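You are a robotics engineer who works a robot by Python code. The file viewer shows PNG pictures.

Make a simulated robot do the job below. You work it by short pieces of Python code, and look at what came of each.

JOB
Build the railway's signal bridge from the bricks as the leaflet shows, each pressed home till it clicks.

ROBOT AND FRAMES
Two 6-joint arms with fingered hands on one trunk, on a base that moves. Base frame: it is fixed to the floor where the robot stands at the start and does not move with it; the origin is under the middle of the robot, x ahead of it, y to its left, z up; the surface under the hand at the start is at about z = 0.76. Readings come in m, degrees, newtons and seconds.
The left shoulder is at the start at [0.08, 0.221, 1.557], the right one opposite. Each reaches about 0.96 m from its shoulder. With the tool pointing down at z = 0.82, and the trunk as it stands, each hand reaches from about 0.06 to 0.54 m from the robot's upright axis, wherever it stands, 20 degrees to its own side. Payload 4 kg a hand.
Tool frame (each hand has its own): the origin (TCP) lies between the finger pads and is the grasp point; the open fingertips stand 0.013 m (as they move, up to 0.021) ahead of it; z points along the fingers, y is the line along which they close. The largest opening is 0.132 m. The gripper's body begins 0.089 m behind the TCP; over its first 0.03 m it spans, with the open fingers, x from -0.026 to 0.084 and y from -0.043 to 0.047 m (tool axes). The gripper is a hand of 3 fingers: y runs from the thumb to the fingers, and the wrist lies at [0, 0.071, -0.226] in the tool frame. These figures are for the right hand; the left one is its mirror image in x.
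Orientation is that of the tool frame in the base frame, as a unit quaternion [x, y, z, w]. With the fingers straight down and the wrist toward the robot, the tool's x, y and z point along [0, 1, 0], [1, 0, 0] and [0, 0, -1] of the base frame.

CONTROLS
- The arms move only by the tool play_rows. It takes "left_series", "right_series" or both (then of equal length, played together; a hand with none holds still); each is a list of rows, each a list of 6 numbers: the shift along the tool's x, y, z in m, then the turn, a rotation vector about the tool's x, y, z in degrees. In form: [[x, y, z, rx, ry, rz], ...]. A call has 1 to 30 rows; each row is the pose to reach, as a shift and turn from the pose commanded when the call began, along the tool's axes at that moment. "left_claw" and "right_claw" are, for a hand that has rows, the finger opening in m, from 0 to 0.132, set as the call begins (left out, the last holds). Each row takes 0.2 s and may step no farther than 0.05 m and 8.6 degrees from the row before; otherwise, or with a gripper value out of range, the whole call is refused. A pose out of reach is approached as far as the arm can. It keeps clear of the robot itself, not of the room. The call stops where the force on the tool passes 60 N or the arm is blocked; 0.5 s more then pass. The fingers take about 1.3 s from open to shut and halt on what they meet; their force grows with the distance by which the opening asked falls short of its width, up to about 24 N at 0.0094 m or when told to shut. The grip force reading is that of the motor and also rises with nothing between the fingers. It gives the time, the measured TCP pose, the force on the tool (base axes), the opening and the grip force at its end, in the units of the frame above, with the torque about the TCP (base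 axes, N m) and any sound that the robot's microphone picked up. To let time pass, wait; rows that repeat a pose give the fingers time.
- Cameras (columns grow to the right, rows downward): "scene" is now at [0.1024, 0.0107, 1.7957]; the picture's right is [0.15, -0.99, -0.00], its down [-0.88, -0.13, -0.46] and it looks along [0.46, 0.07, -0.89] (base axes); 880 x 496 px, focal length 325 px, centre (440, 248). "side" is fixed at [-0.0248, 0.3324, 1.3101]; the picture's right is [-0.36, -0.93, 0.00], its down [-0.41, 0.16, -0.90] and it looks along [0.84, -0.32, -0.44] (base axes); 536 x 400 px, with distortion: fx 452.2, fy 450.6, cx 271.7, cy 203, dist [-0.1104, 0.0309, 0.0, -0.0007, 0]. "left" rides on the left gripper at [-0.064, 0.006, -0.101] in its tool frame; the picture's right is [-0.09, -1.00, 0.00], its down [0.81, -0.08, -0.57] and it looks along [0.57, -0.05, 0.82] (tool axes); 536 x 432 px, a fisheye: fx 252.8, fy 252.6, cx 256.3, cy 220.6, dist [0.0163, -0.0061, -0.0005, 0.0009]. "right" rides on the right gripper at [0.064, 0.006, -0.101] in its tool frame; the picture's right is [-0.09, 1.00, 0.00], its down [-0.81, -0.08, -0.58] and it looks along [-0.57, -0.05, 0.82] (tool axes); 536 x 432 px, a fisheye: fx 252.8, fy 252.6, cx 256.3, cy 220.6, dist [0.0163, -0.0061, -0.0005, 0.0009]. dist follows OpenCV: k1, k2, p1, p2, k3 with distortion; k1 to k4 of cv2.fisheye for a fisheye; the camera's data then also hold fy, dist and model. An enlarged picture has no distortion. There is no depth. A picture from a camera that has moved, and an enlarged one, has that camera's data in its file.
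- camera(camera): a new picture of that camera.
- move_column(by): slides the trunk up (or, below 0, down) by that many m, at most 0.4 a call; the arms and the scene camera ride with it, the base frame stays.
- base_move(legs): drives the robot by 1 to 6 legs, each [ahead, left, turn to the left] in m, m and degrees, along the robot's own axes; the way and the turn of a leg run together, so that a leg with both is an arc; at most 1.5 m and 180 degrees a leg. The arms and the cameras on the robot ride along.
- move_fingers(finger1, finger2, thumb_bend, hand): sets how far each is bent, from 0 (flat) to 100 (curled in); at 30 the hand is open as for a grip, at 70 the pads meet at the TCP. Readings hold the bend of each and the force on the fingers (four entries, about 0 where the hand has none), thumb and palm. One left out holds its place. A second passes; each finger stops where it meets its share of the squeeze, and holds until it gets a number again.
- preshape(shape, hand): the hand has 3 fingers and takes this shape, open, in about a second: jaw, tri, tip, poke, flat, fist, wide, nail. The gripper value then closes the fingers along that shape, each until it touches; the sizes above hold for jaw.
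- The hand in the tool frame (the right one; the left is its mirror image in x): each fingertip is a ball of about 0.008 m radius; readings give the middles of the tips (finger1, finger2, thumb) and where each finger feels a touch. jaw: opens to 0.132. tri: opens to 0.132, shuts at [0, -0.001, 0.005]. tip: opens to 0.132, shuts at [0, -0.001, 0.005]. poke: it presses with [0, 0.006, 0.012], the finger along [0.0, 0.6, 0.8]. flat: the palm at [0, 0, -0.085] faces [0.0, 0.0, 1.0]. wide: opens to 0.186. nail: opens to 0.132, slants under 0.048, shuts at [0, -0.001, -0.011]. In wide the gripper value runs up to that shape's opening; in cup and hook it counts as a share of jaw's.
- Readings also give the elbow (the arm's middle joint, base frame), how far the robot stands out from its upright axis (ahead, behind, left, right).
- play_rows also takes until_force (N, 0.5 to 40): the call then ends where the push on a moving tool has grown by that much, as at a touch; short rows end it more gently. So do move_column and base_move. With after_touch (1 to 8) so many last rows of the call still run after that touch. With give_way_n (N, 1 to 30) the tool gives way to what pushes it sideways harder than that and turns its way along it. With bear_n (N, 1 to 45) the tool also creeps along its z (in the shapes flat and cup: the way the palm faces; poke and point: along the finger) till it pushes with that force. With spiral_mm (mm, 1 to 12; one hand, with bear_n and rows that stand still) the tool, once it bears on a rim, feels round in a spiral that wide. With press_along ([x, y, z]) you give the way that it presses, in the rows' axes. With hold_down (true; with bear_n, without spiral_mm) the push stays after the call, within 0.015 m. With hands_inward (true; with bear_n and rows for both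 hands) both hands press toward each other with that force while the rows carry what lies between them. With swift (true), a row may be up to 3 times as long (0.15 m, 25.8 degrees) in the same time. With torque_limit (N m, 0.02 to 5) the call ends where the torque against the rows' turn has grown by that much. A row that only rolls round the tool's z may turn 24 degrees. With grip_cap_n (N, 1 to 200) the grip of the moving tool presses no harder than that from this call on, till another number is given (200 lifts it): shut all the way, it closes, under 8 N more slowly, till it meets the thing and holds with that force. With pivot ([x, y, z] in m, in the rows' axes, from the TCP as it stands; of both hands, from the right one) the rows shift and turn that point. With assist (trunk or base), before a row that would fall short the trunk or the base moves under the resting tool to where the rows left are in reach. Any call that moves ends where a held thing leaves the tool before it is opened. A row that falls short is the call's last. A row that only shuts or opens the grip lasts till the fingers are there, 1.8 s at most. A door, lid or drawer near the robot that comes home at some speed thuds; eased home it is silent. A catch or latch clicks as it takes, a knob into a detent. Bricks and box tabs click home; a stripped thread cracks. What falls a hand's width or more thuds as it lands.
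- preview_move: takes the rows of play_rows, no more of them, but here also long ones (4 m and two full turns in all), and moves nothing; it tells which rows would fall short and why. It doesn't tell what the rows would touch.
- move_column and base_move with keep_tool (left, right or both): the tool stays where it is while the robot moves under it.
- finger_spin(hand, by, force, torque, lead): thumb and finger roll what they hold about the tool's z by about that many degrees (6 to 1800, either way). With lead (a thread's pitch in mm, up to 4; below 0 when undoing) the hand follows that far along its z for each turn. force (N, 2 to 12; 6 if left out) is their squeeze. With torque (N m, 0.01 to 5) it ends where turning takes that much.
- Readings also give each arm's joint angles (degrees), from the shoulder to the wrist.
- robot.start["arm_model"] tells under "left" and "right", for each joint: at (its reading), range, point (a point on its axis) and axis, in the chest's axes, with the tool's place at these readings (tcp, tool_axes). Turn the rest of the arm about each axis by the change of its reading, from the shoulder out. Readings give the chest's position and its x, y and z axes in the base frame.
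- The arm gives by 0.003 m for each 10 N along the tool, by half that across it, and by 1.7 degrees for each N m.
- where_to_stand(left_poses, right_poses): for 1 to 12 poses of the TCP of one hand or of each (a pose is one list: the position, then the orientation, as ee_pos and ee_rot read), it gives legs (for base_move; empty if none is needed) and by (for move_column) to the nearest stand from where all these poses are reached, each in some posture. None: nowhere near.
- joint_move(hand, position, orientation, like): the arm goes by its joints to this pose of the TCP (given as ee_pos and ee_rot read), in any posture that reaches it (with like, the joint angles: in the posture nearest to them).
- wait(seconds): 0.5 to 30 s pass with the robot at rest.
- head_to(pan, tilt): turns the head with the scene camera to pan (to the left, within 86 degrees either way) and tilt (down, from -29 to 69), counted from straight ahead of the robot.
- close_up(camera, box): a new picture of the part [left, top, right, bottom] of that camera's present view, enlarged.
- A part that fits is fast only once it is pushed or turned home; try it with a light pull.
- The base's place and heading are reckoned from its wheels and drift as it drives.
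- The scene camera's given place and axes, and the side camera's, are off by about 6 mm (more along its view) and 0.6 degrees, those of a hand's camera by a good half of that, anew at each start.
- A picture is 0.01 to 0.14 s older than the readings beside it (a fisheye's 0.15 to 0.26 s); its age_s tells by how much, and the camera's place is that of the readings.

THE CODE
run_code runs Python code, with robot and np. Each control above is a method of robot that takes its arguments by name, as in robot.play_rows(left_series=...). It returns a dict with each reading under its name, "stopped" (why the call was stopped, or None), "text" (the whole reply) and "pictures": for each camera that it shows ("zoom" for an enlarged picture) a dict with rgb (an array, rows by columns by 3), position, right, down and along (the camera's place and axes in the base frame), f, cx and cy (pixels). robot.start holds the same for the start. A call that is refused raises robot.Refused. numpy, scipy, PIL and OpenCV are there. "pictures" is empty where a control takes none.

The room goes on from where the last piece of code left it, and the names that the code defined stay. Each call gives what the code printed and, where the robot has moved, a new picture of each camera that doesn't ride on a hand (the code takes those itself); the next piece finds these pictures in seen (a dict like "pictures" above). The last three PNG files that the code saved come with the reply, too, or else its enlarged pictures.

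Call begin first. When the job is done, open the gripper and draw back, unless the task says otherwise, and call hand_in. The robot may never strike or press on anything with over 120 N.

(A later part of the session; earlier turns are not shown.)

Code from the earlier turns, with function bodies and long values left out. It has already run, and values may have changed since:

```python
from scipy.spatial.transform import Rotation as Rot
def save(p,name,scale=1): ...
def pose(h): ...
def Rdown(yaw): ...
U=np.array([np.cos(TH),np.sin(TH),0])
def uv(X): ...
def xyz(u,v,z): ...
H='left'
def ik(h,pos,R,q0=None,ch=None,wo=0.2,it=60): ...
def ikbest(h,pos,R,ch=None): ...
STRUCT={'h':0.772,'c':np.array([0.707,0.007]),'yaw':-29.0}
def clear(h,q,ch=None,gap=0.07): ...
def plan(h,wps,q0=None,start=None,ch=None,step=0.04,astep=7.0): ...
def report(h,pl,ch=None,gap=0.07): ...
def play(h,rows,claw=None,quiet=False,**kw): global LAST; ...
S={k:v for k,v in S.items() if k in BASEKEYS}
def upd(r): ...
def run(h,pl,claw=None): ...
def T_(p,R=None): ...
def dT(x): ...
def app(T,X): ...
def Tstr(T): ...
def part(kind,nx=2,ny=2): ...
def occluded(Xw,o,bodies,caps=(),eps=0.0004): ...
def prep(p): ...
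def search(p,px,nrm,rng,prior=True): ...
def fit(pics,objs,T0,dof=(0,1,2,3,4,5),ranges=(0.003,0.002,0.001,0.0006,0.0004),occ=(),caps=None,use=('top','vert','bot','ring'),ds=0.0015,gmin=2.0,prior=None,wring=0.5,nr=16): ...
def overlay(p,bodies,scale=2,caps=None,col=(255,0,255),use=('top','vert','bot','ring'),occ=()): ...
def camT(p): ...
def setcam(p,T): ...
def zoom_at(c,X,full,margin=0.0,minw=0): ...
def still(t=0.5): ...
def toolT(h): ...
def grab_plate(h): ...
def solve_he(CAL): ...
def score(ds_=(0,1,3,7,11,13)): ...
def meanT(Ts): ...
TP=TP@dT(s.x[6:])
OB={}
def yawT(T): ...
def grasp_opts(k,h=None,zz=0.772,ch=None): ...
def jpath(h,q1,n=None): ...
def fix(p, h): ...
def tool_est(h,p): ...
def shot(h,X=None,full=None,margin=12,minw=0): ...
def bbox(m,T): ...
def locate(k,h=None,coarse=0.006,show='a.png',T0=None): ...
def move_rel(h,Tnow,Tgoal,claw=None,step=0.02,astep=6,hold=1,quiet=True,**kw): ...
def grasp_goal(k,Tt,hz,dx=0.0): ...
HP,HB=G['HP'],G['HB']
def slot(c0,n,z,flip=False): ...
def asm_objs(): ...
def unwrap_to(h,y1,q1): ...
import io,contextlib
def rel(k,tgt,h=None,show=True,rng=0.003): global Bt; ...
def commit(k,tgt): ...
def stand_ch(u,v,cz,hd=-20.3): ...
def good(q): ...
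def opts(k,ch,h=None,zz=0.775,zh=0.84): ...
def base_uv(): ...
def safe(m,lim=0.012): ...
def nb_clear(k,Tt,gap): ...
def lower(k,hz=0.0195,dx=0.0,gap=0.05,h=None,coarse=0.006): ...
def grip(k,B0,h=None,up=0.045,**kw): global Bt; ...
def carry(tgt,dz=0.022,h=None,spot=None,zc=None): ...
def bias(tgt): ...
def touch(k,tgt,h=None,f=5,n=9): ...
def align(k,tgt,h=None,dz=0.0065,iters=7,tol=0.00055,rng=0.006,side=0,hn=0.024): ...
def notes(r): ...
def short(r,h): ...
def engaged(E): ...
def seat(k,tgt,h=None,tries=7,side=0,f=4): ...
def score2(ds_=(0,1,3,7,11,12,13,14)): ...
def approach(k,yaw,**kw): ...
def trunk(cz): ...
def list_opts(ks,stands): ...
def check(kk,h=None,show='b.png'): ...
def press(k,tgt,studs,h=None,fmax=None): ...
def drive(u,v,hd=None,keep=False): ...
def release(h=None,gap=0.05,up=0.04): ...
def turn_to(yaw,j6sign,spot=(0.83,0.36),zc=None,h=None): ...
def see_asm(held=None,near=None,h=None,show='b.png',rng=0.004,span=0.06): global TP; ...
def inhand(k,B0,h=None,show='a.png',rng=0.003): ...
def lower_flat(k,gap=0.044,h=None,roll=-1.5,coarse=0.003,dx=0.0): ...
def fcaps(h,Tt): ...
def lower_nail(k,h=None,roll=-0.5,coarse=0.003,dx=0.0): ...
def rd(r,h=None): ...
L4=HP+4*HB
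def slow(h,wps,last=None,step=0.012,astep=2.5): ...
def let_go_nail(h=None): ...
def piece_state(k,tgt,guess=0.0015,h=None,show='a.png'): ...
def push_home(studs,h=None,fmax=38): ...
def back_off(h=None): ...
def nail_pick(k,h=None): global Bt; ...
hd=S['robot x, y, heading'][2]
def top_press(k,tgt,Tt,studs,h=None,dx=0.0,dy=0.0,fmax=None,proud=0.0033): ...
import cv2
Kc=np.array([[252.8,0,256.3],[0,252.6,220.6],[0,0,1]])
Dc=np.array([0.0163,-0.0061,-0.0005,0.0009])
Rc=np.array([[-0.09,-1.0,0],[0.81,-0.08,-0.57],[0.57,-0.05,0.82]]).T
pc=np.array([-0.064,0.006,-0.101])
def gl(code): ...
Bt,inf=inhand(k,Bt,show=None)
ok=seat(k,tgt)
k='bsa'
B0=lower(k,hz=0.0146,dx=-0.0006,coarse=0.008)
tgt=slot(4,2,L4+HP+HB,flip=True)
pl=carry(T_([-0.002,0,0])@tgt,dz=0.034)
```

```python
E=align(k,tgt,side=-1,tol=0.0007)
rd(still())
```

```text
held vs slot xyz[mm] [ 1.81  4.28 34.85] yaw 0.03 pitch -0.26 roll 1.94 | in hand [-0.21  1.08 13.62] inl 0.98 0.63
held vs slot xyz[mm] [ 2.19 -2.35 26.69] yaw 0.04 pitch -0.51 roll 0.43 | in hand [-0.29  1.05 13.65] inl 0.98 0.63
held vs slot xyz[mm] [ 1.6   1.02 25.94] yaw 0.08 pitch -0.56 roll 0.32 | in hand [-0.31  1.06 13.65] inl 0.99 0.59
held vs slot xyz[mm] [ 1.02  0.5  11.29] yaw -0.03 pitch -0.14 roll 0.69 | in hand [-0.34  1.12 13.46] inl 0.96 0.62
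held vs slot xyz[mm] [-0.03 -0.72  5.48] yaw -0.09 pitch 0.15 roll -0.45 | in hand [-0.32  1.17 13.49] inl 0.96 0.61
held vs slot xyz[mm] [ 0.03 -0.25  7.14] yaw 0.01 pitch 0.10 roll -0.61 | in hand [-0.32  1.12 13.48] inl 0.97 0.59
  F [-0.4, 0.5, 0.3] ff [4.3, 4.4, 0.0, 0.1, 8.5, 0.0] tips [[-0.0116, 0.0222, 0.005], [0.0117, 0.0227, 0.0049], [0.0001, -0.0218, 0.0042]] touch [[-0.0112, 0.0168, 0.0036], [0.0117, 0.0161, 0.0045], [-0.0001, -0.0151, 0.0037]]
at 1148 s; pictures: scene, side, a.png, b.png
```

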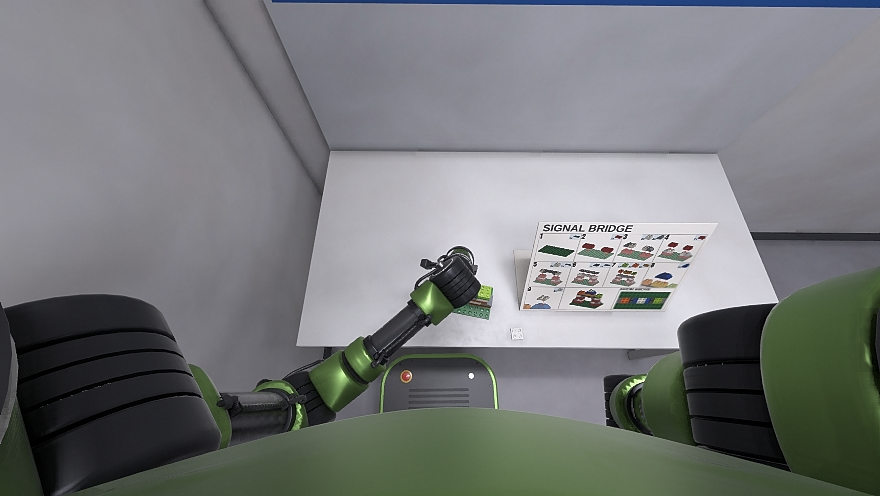

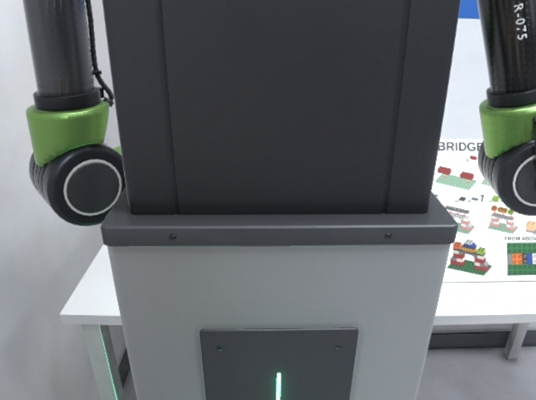

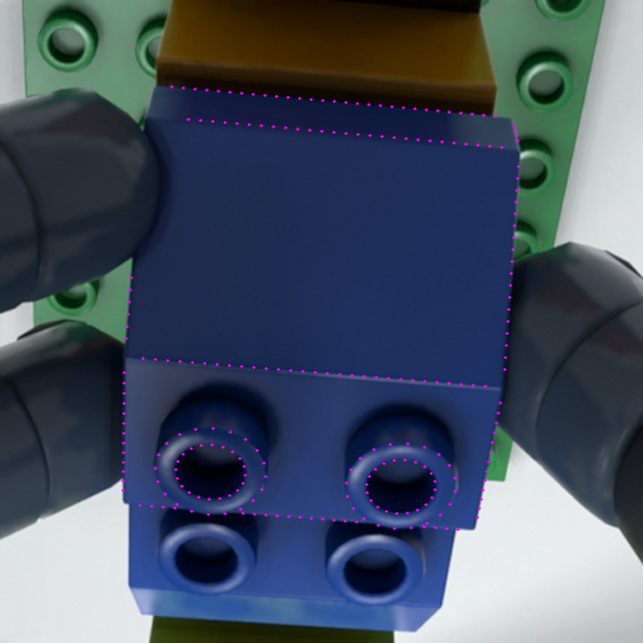

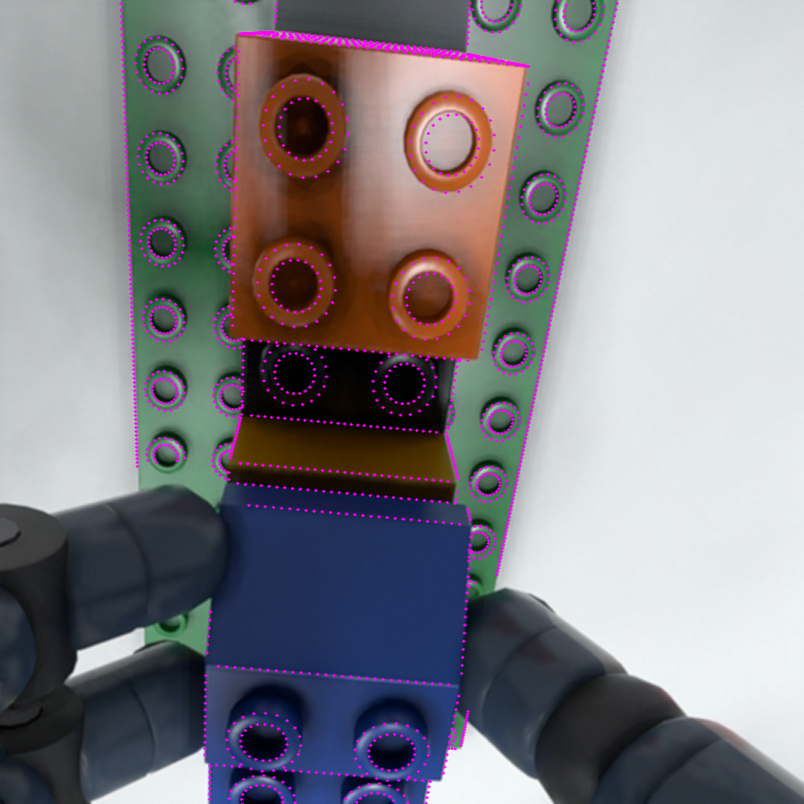

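```python
ok=seat(k,tgt,side=-1); print(ok)
if ok:
    play(H,[[0]*6]*4,claw=0.0,grip_cap_n=200); rd(still())
    Tt,E,q=rel(k,tgt); ok=engaged(E)
if ok:
    c,E=press(k,tgt,4,fmax=24)
    if c and abs(E[2,3])<0.001:
        release(up=0.05); commit(k,tgt)
        with contextlib.redirect_stdout(io.StringIO()): see_asm(None,tgt[:3,3],show=None)
        check(k,show='c.png')
```

```text
held vs slot xyz[mm] [ 0.01 -0.27  7.21] yaw -0.00 pitch 0.09 roll -0.61 | in hand [-0.33  1.12 13.48] inl 0.98 0.59
left t=1150.6 pos [0.7171 0.0112 0.8866] yaw 148.67 F [-0.6, -0.8, 1.4] gap 0.0285 grip 10.0 stopped: stopped in row 9 (force)
held vs slot xyz[mm] [-0.27  0.27  3.15] yaw 0.25 pitch -0.17 roll -0.41 | in hand [-0.36  1.19 13.28] inl 0.96 0.59
True
left t=1152.0 pos [0.7175 0.0111 0.8864] yaw 148.67 F [-0.6, 0.1, -0.3] gap 0.0285 grip 24.0 stopped: None
  F [-0.2, 0.4, 0.1] ff [10.9, 10.6, 0.1, 0.0, 21.6, 0.0] tips [[-0.012, 0.0221, 0.0043], [0.0123, 0.0221, 0.0042], [-0.0003, -0.0214, 0.0041]] touch [[-0.0119, 0.0172, 0.0035], [0.0126, 0.0164, 0.0043], [-0.0002, -0.0144, 0.0042]]
held vs slot xyz[mm] [-0.28  0.32  3.15] yaw 0.25 pitch 0.12 roll -0.69 | in hand [-0.33  1.4  12.97] inl 0.98 0.57
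left t=1154.3 pos [0.7161 0.0093 0.883 ] yaw 148.66 F [0.2, 2.4, 9.4] gap 0.0289 grip 24.3 stopped: None
held vs slot xyz[mm] [-0.23  0.27  0.83] yaw 0.28 pitch -1.04 roll -1.06 | in hand [-0.5   1.36 12.51] inl 0.94 0.53
   F 9.3
no click [0.5, 1.1, 10.1]
held vs slot xyz[mm] [-0.74  0.33  0.34] yaw 0.30 pitch -1.05 roll -1.11 | in hand [-0.47  1.36 12.58] inl 0.94 0.59
at 1155 s; pictures: scene, side, a.png, b.png
```

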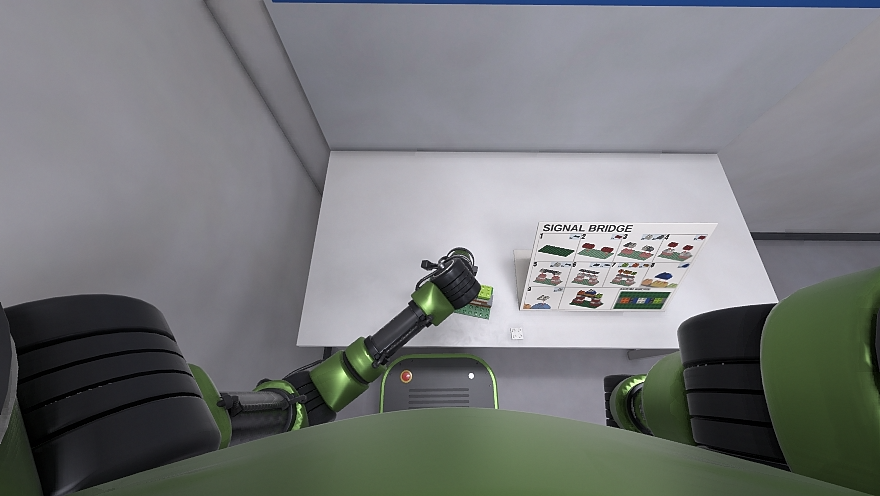

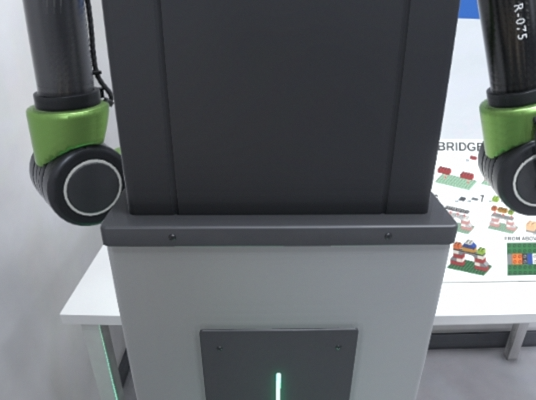

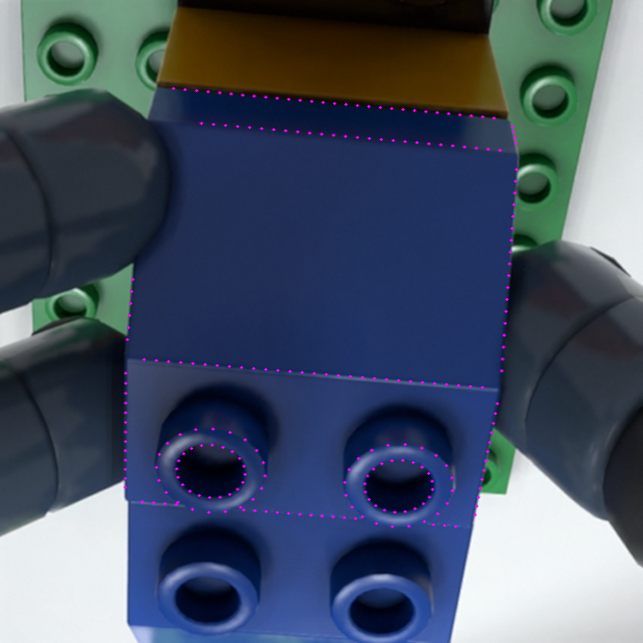

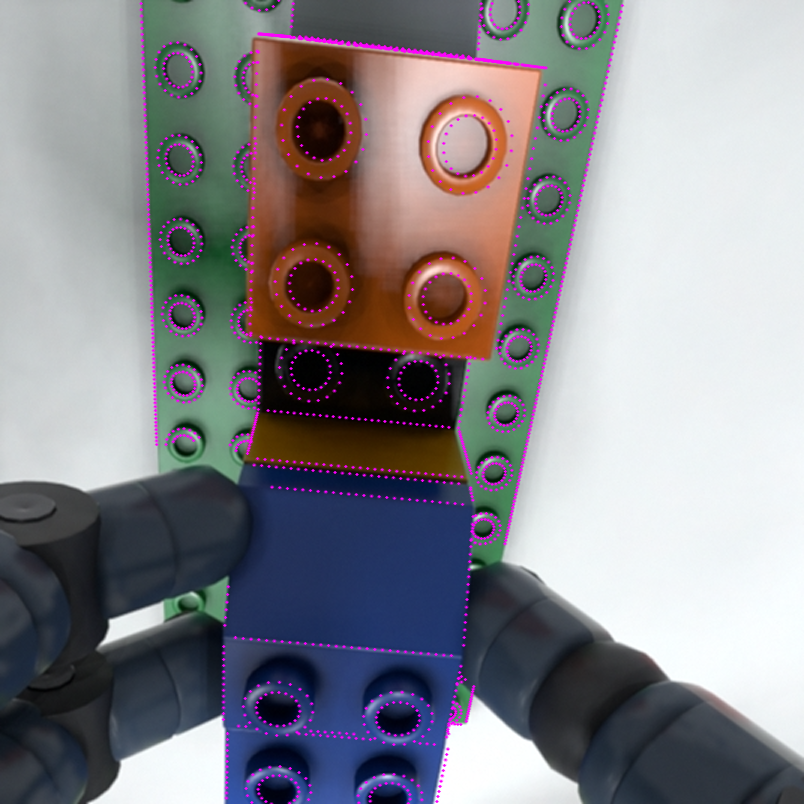

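```python
c=False
for i in range(5):
    r=play(H,[[0,0,0.001*j,0,0,0] for j in(1,2,2)],until_force=12); c='click' in r['text']
    r2=still(); c|='click' in r2['text']
    if c or r['stopped'] or r2['left_ft_force'][2]>23: break
print(c); Tt,E,q=rel(k,tgt)
if c and abs(E[2,3])<0.0012:
    release(up=0.05); commit(k,tgt)
    with contextlib.redirect_stdout(io.StringIO()): see_asm(None,tgt[:3,3],show=None)
    check(k,show='c.png')
```

```text
left t=1156.0 pos [0.7171 0.0097 0.8827] yaw 148.67 F [1.1, 1.2, 10.8] gap 0.0289 grip 23.7 stopped: None
   >> heard: click
True
held vs slot xyz[mm] [-0.09  0.12  0.04] yaw 0.37 pitch -0.95 roll -0.84 | in hand [-0.69  1.35 12.31] inl 0.99 0.6
check bsa xyz[mm] [-0.04  0.19  0.27] yaw 0.08 pitch 0.04 roll -0.56 0.97
at 1162 s; pictures: scene, side, a.png, b.png, c.png
```

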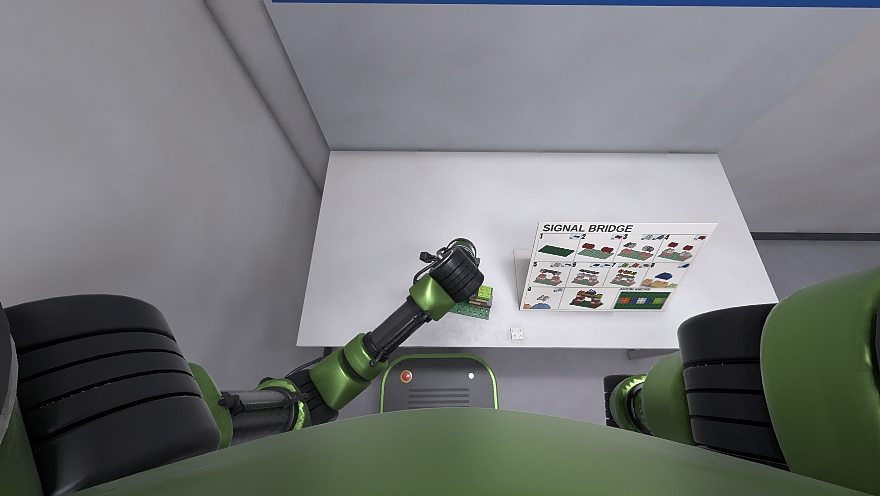

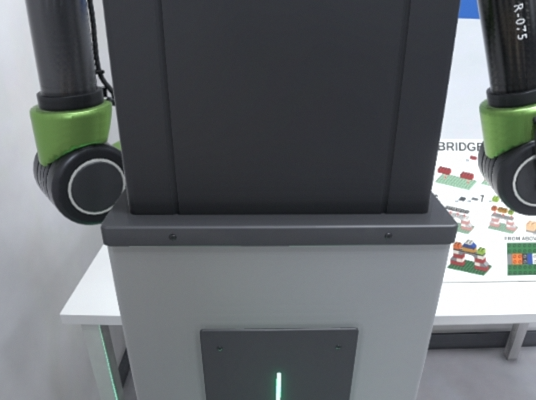

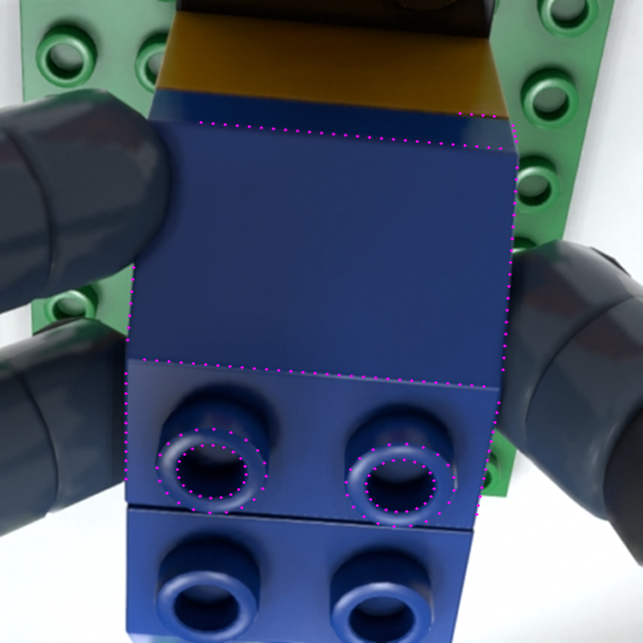

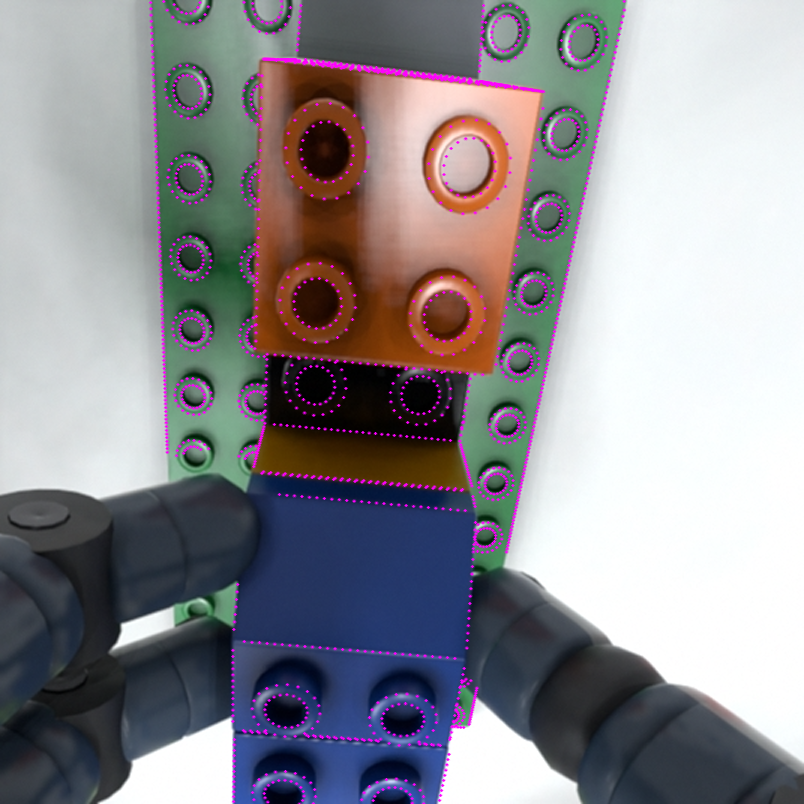

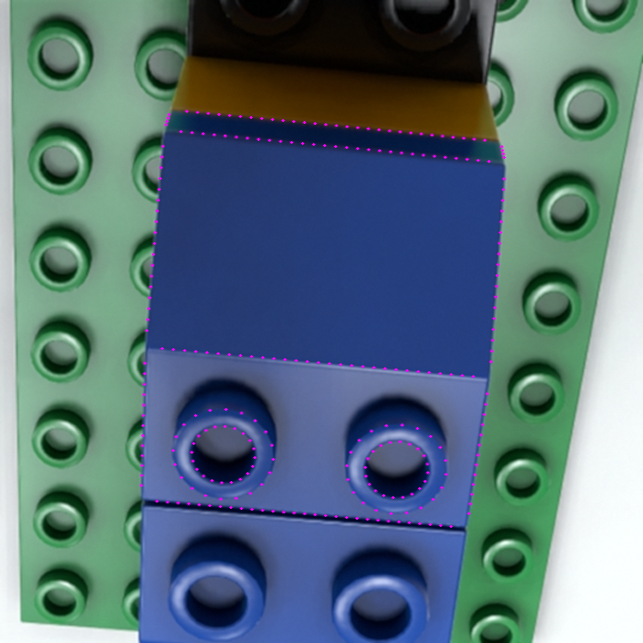

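```python
k='wp'; T=OB[k]; print(STRUCT)
for st in [(0.25,0.20,1.48),(0.22,0.20,1.48),(0.22,0.14,1.48),(0.25,0.12,1.48),(0.20,0.10,1.48),(0.27,0.10,1.50),(0.18,0.2,1.48)]:
    ch=stand_ch(*st,hd)
    for q in ikbest(H,[T[0,3],T[1,3],0.76],Rdown(164),ch):
        q2=ikbest(H,np.r_[TP[:2,3],0.91],Rdown(149),ch)
        print(st,np.round(q).astype(int).tolist(),clear(H,q,ch,0.042),[np.round(x).astype(int).tolist() for x in q2])
```

```text
{'h': np.float64(0.8933), 'c': array([ 0.7083, -0.0029]), 'yaw': np.float64(-31.763319545560137)}
(0.25, 0.2, 1.48) [-65, 3, 0, 72, -41, -65, -97] {'leaf': (0.026, 'finger'), 'wall': (0.353, 'upper'), 'back': (0.575, 'finger'), 'struct': (0.045, 'wrist'), 'table': (-0.015, 'finger')} [[-31, -10, 0, 112, -14, -64, -158]]
(0.22, 0.2, 1.48) [-61, 5, 0, 69, -41, -62, -100] {'leaf': (0.026, 'finger'), 'wall': (0.353, 'upper'), 'back': (0.575, 'finger'), 'struct': (0.045, 'wrist'), 'table': (-0.015, 'finger')} [[-29, -6, 0, 108, -12, -64, -161]]
(0.22, 0.14, 1.48) [-56, -3, 0, 79, -40, -60, -105] {'leaf': (0.026, 'finger'), 'wall': (0.413, 'upper'), 'back': (0.575, 'finger'), 'struct': (0.045, 'wrist'), 'table': (-0.015, 'finger')} []
(0.25, 0.12, 1.48) [-59, -8, 0, 84, -40, -62, -103] {'leaf': (0.026, 'finger'), 'wall': (0.422, 'upper'), 'back': (0.575, 'finger'), 'struct': (0.045, 'wrist'), 'table': (-0.015, 'finger')} []
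(0.2, 0.1, 1.48) [-49, -6, 0, 82, -38, -56, -111] {'leaf': (0.026, 'finger'), 'wall': (0.453, 'upper'), 'back': (0.575, 'finger'), 'struct': (0.045, 'wrist'), 'table': (-0.015, 'finger')} []
(0.27, 0.1, 1.5) [-60, -11, 0, 83, -42, -60, -99] {'leaf': (0.026, 'finger'), 'wall': (0.425, 'upper'), 'back': (0.575, 'finger'), 'struct': (0.045, 'wrist'), 'table': (-0.015, 'finger')} []
(0.18, 0.2, 1.48) [-56, 9, 0, 65, -41, -59, -103] {'leaf': (0.026, 'finger'), 'wall': (0.353, 'upper'), 'back': (0.575, 'finger'), 'struct': (0.045, 'wrist'), 'table': (-0.015, 'finger')} [[-26, -1, 0, 102, -10, -63, -164]]
at 1162 s; pictures: none, as the robot has not moved
```

```python
p0,R=pose(H)
pl=plan(H,[(np.r_[p0[:2],0.95],0),(xyz(0.62,0.20,0.95),15)]); m=report(H,pl,gap=0.05); assert safe(m); run(H,pl); still()
drive(0.25,0.21,keep=True)
upd(robot.preshape(shape='nail',hand=H)); play(H,[[0]*6]*3,claw=0.042); still()
OB[k][:3,3]-=0.006*U
pl=approach(k,164,zh=0.815,zc=0.95)
p0,Rs=pose(H); rows=[list(map(float,np.r_[Rs.inv().apply(x[0]-p0),(Rs.inv()*x[1]).as_rotvec(degrees=True)])) for x in pl]
rows.append(list(map(float,np.r_[Rs.inv().apply(pl[-1][0]-[0,0,0.055]-p0),rows[-1][3:]])))
print(robot.preview_move(left_series=rows)['text'][:600])
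```

```text
plan n=4 tilt 0 dqmax 9 end err 0.0000 q [-65, -1, 0, 109, -36, -91, -119] {'leaf': (0.133, 'finger'), 'wall': (0.244, 'upper'), 'back': (0.469, 'finger'), 'struct': (0.042, 'finger'), 'table': (0.175, 'finger')}
left t=1163.5 pos [ 0.6505 -0.0364  0.9488] yaw 163.58 F [0.5, 0.2, 0.0] gap 0.0502 grip 0.1 stopped: None
base [0.2526 0.211 ] -19.0 None hand [0.6204 0.1974 0.9488]
left t=1170.8 pos [ 0.6498 -0.038   0.9488] yaw 163.49 F [0.4, -0.8, -0.4] gap 0.0411 grip 0.0 stopped: None
plan n=9 tilt 0 dqmax 6 end err 0.0000 q [-67, 1, 0, 85, -39, -74, -103] {'leaf': (0.05, 'finger'), 'wall': (0.34, 'upper'), 'back': (0.514, 'finger'), 'struct': (0.042, 'finger'), 'table': (0.04, 'finger')}
dyaw 0 safe True
every row is in reach
left fingertips at the last pose, as now bent (base frame): [[0.524, -0.096, 0.771], [0.517, -0.119, 0.77], [0.577, -0.124, 0.772]]
at 1171 s; pictures: scene, side
```

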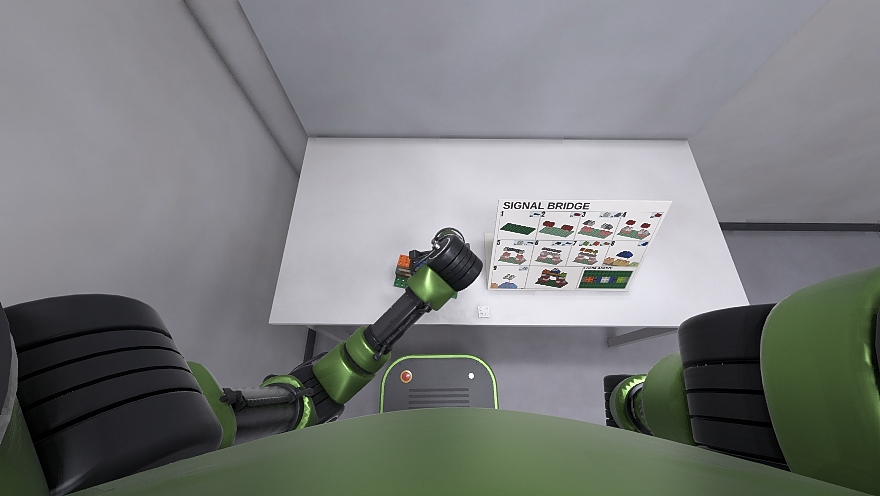

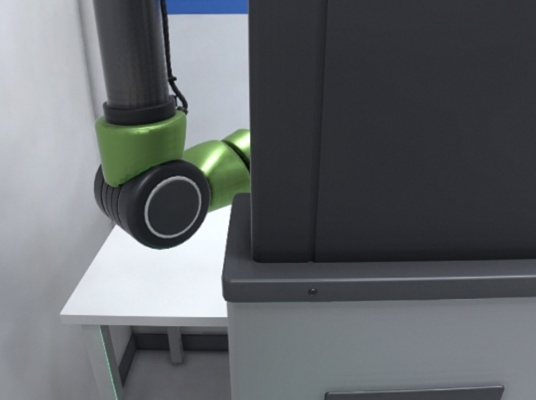

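```python
run(H,pl); still()
T,z,inf=locate(k,coarse=0.006)
print(uv(T[:3,3]))
save(shot(H)['rgb'],'b.png')
```

```text
left t=1173.7 pos [ 0.5492 -0.118   0.8163] yaw 163.49 F [0.8, -0.1, 0.8] gap 0.0412 grip 0.0 stopped: None
locate wp xyz[mm] [ 554.83 -118.71  760.17] yaw -107.06 pitch 0.00 roll 0.00 inl 0.98 rms 0.061 | in tool xyz[mm] [-0.45 -4.63 55.23] yaw 0.65 pitch 0.05 roll -179.85
[0.5605 0.088  0.7602]
at 1174 s; pictures: scene, side, a.png, b.png
```

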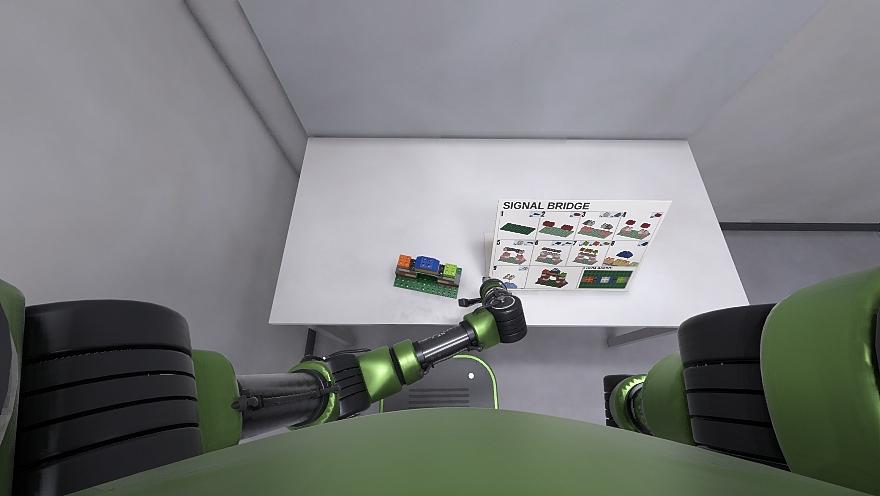

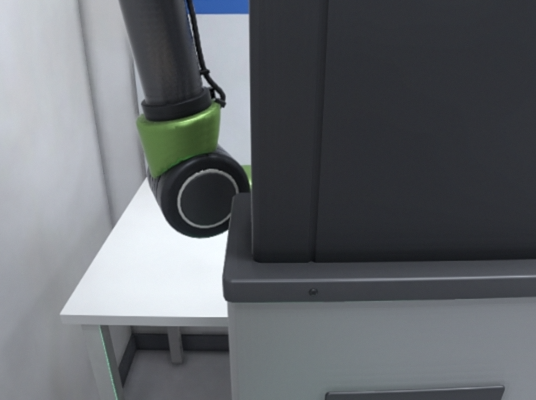

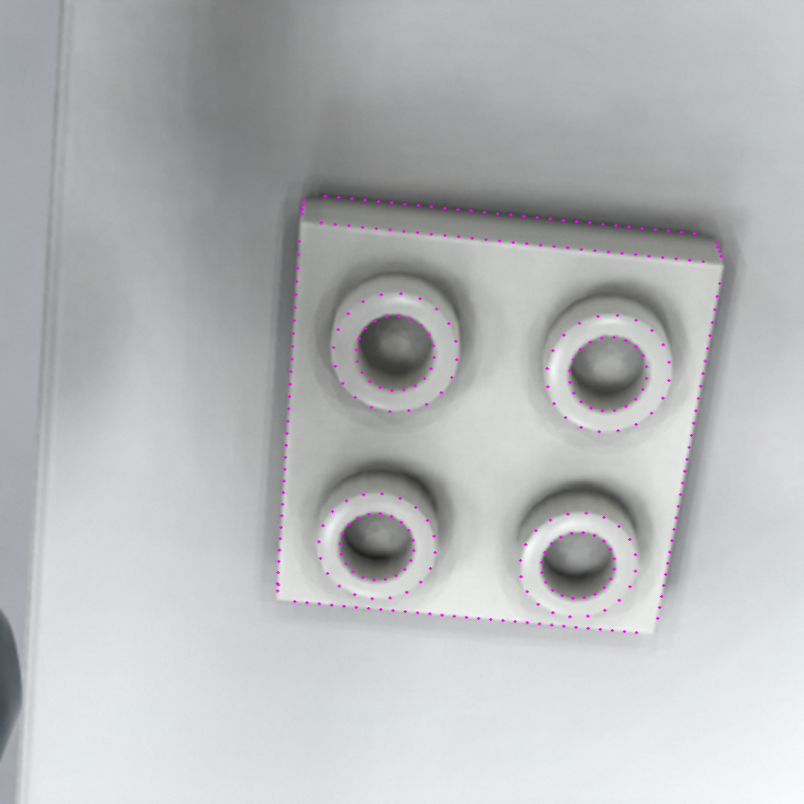

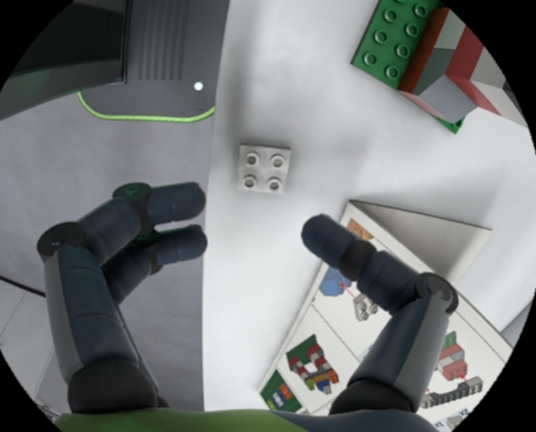

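```python
Tt=shot(H)['tool']
def bp(px,z0=0.762):
    n_=cv2.fisheye.undistortPoints(np.array([[px]],float),Kc,Dc)[0,0]; d_=Tt[:3,:3]@(Rc@np.r_[n_,1]); o_=app(Tt,pc[None])[0]
    return o_+d_*(z0-o_[2])/d_[2]
for nm,px in [('leaf corner',(350,201)),('leaf back',(492,229)),('green corner',(351,62)),('edge',(215,130))]: print(nm,np.round(uv(bp(px)),3))
g=grasp_goal(k,Tt,-0.003)
print('thumb j2',np.round(uv(app(g,np.array([[0,-0.075,-0.0575],[0,-0.05,-0.031]]))),3))
q,e=ik(H,g[:3,3],Rot.from_matrix(g[:3,:3]),np.array(S['left_joint angles'],float)); cl=clear(H,q,None,0.042); print(np.round(q),e,cl)
```

```text
leaf corner [0.628 0.073 0.762]
leaf back [0.819 0.077 0.762]
green corner [0.598 0.166 0.762]
edge [0.526 0.107 0.762]
thumb j2 [[0.635 0.093 0.815]
 [0.61  0.091 0.788]]
[-66.   4.   0.  71. -41. -65. -97.] 5.3634070759740754e-08 {'leaf': (0.024, 'finger'), 'wall': (0.344, 'upper'), 'back': (0.574, 'finger'), 'struct': (0.044, 'wrist'), 'table': (-0.018, 'finger')}
at 1174 s; pictures: none, as the robot has not moved
```

```python
B0=lower_nail(k,roll=1.0)
print(Tstr(B0),S['left_joint angles'])
save(shot(H)['rgb'],'c.png')
```

```text
locate wp xyz[mm] [ 554.87 -118.67  760.36] yaw -107.04 pitch 0.00 roll 0.00 inl 0.99 rms 0.069 | in tool xyz[mm] [-0.5  -4.66 55.05] yaw 0.63 pitch 0.05 roll -179.85
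locate wp xyz[mm] [ 554.57 -118.31  762.78] yaw -107.18 pitch 0.00 roll 0.00 inl 0.97 rms 0.063 | in tool xyz[mm] [ 2.83 -0.59 12.21] yaw 0.08 pitch 0.26 roll 178.67
locate wp xyz[mm] [ 554.23 -118.32  763.07] yaw -107.09 pitch 0.00 roll 0.00 inl 0.96 rms 0.072 | in tool xyz[mm] [-0.43 -0.21  2.9 ] yaw 0.08 pitch -0.34 roll 179.23
left t=1178.8 pos [ 0.5539 -0.1186  0.7582] yaw 162.92 F [0.3, 1.3, 2.7] gap 0.0415 grip 0.0 stopped: None
[0.6, -0.2, 2.7] [0.2, 0.7, 0.0, 0.1, 1.8, 0.0] [[-0.0117, 0.0291, -0.011], [0.0123, 0.029, -0.0107], [-0.0005, -0.0294, -0.0123]] [None, [0.0087, 0.0239, -0.0021], [-0.0027, -0.0305, -0.0008]]
locate wp xyz[mm] [ 554.22 -117.63  761.44] yaw -107.24 pitch 0.00 roll 0.00 inl 0.95 rms 0.074 | in tool xyz[mm] [-0.67 -0.08 -3.7 ] yaw 0.09 pitch -0.30 roll 179.14
xyz[mm] [-0.67 -0.08 -3.7 ] yaw 0.09 pitch -0.30 roll 179.14 [-67.1, 3.6, 0.0, 72.1, -42.2, -65.4, -95.8]
at 1179 s; pictures: scene, side, a.png, b.png, c.png
```

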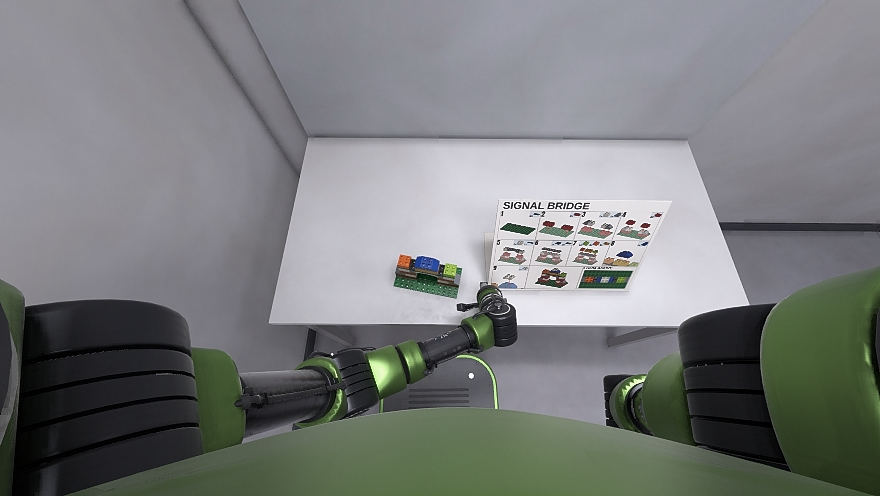

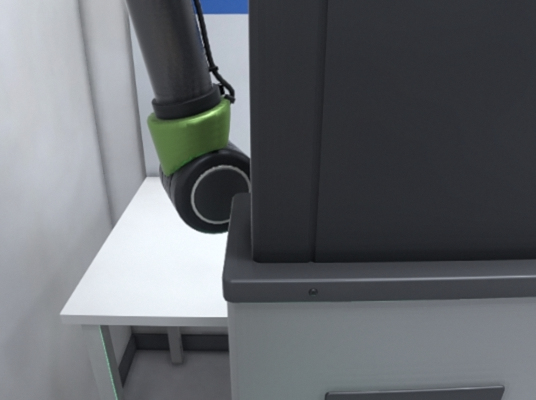

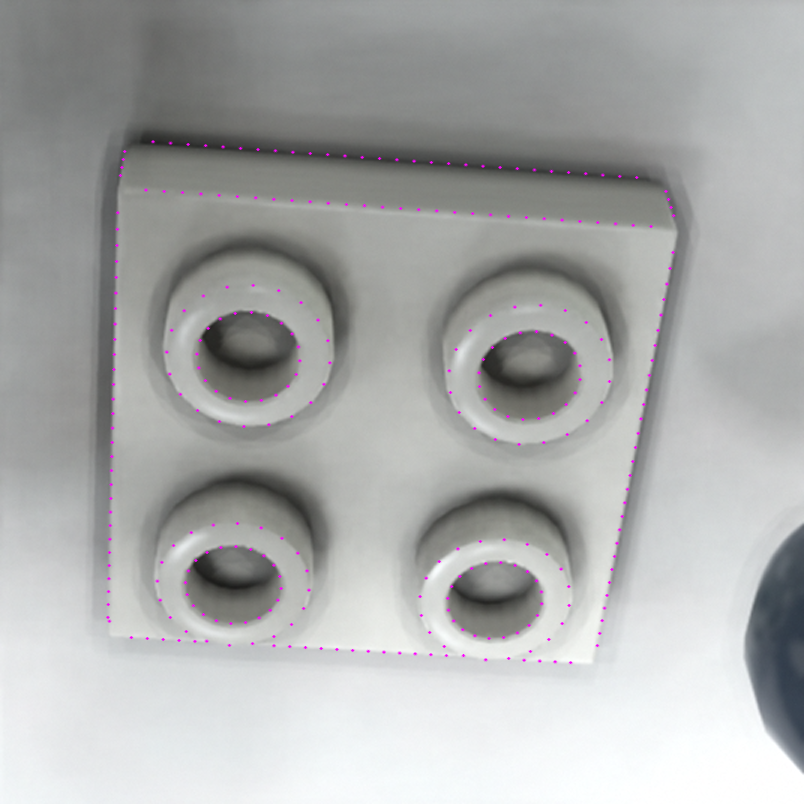

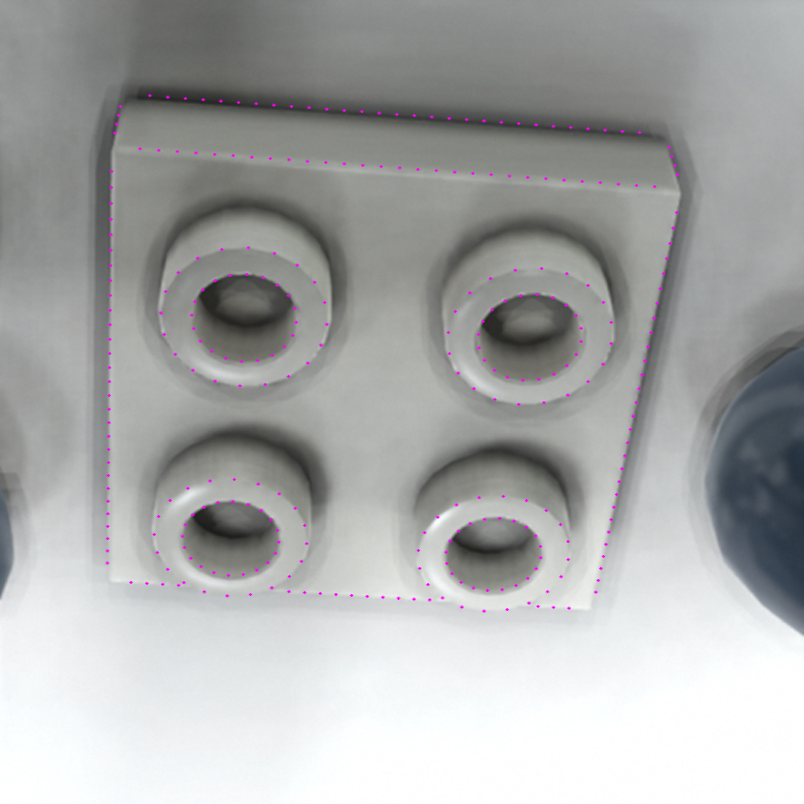

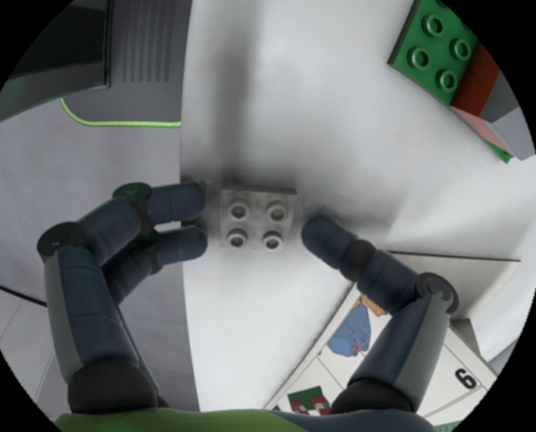

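```python
nail_pick(k)
```

```text
left t=1180.4 pos [ 0.5535 -0.1188  0.7578] yaw 162.92 F [-1.4, -0.1, 2.6] gap 0.0375 grip 0.1 stopped: stopped in row 2 (left hand): the held thing left the tool; the commanded pose is now the measured one
  F [-1.5, 0.2, 6.2] ff [0.4, 0.1, 0.0, 0.0, 5.5, 0.0] tips [[-0.0122, 0.0273, -0.011], [0.0118, 0.0263, -0.0109], [0.0005, -0.0282, -0.0121]] touch [[-0.0166, 0.023, -0.0015], None, [-0.0024, -0.0295, -0.0007]]
locate wp xyz[mm] [ 551.93 -117.47  761.71] yaw -107.33 pitch 0.00 roll 0.00 inl 0.95 rms 0.072 | in tool xyz[mm] [-1.05  0.15 -3.71] yaw 0.21 pitch -0.33 roll 178.95
left t=1185.7 pos [ 0.5535 -0.1197  0.759 ] yaw 162.92 F [1.0, 0.2, 6.0] gap 0.0274 grip 4.9 stopped: None
  F [1.5, 0.7, 5.2] ff [2.2, 2.2, 0.1, 0.0, 7.4, 0.0] tips [[-0.0122, 0.0204, -0.0108], [0.0115, 0.0208, -0.011], [-0.0012, -0.0227, -0.013]] touch [[-0.0119, 0.0141, -0.0087], [0.0113, 0.0141, -0.0094], [-0.0006, -0.0194, -0.007]]
shut xyz[mm] [-0.91 -1.32 -3.88] yaw -0.25 pitch 0.14 roll 178.77 0.98
left t=1187.3 pos [ 0.5518 -0.1197  0.7638] yaw 162.92 F [0.7, 0.2, 0.5] gap 0.0221 grip 4.7 stopped: None
  F [-0.2, -0.3, 0.5] ff [2.0, 1.3, 0.0, 0.1, 2.4, 0.1] tips [[-0.0115, 0.0168, -0.012], [0.0125, 0.0166, -0.011], [0.0001, -0.0189, -0.013]] touch [[-0.0092, 0.0108, -0.0065], [0.0081, 0.011, -0.005], [-0.0029, -0.0168, -0.0028]]
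in hand xyz[mm] [ 0.33 -0.95  2.23] yaw 0.54 pitch 0.52 roll -179.71 inl 0.95 rms 0.092 sd [0.22 0.18 0.33 0.91 0.4  0.48]
left t=1188.5 pos [ 0.5534 -0.1178  0.7659] yaw 162.92 F [0.5, -0.2, 0.0] gap 0.0192 grip 5.1 stopped: None
  F [0.7, -1.4, -0.6] ff [1.6, 1.5, 0.0, 0.0, 2.9, 0.0] tips [[-0.0123, 0.0168, -0.0113], [0.0125, 0.0166, -0.011], [0.0001, -0.0189, -0.013]] touch [[-0.0091, 0.0106, -0.0051], [0.0073, 0.0105, -0.0046], [-0.0002, -0.017, -0.0019]]
in hand xyz[mm] [ 0.22 -0.99  2.66] yaw 0.73 pitch 0.36 roll -179.16 inl 0.92 rms 0.093 sd [0.22 0.16 0.32 0.89 0.43 0.46]
at 1189 s; pictures: scene, side, a.png, c.png
```

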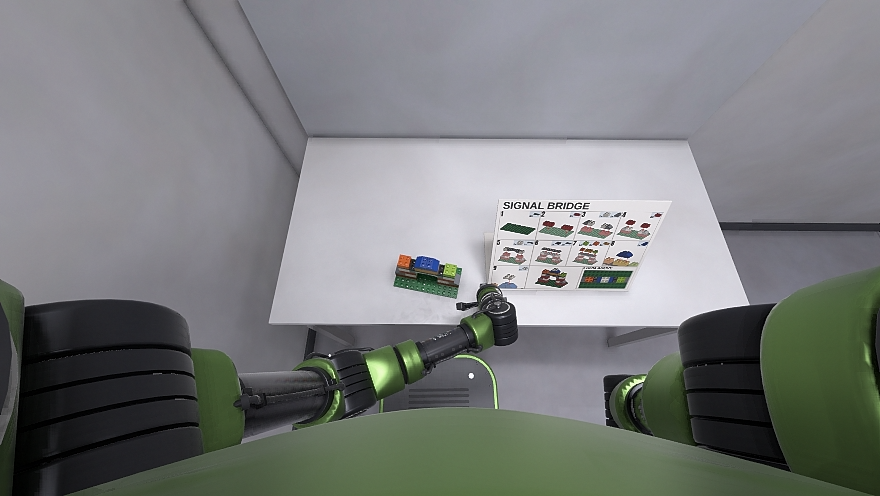

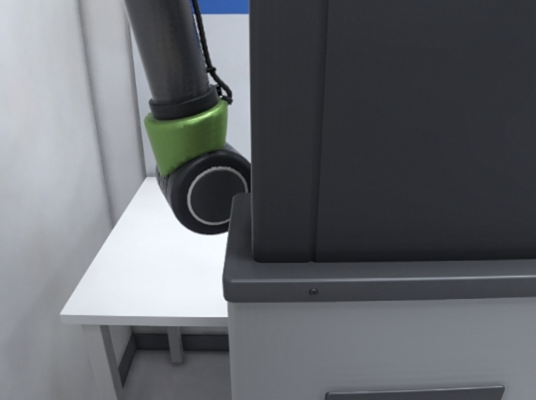

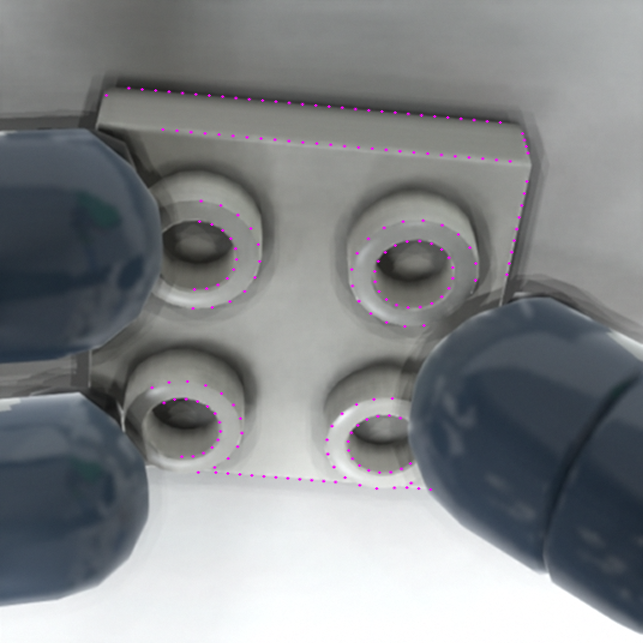

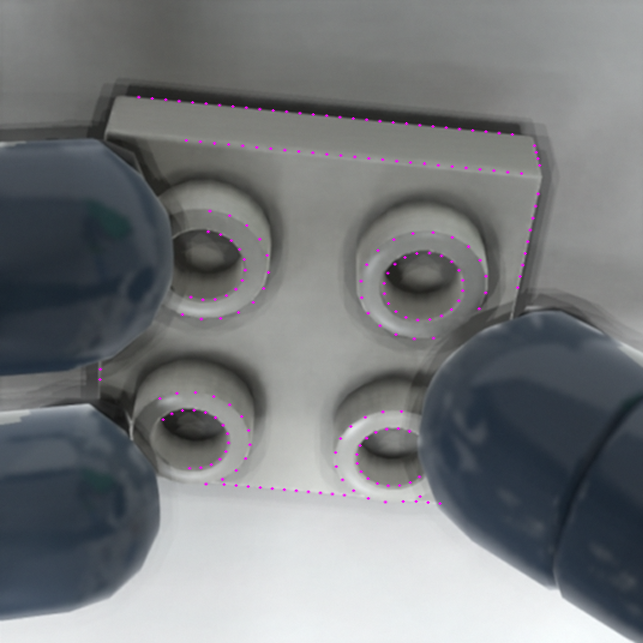

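```python
play(H,[[0,0,-0.004,0,0,0],[0,0,-0.008,0,0,0]]); r=still(1.0); rd(r)
Bt,inf=inhand(k,Bt,show='a.png')
r=still(4.0); rd(r)
Bt,inf=inhand(k,Bt,show='c.png')
```

```text
left t=1189.7 pos [ 0.5522 -0.1197  0.7747] yaw 163.01 F [-0.1, -0.1, 0.0] gap 0.0192 grip 5.1 stopped: None
  F [0.3, 0.6, -0.2] ff [1.8, 1.8, 0.0, 0.0, 3.5, 0.0] tips [[-0.0123, 0.0168, -0.0113], [0.0118, 0.0161, -0.0108], [-0.0001, -0.0188, -0.0122]] touch [[-0.0089, 0.0114, -0.0052], [0.0081, 0.0117, -0.0035], [-0.0006, -0.0172, -0.0015]]
in hand xyz[mm] [ 0.3  -1.1   2.77] yaw 0.35 pitch 0.78 roll -178.39 inl 0.93 rms 0.078 sd [0.22 0.17 0.33 0.89 0.44 0.45]
  F [0.4, 0.5, -0.2] ff [2.0, 2.0, 0.1, 0.0, 4.0, 0.1] tips [[-0.0117, 0.0154, -0.0114], [0.0118, 0.0161, -0.0108], [-0.0001, -0.0188, -0.0122]] touch [[-0.0093, 0.0118, -0.0036], [0.0082, 0.0108, -0.0042], [-0.0017, -0.017, -0.0014]]
in hand xyz[mm] [ 0.41 -1.4   3.13] yaw 0.20 pitch 0.70 roll -178.63 inl 0.94 rms 0.084 sd [0.23 0.19 0.36 0.95 0.46 0.48]
at 1195 s; pictures: scene, side, a.png, c.png
```

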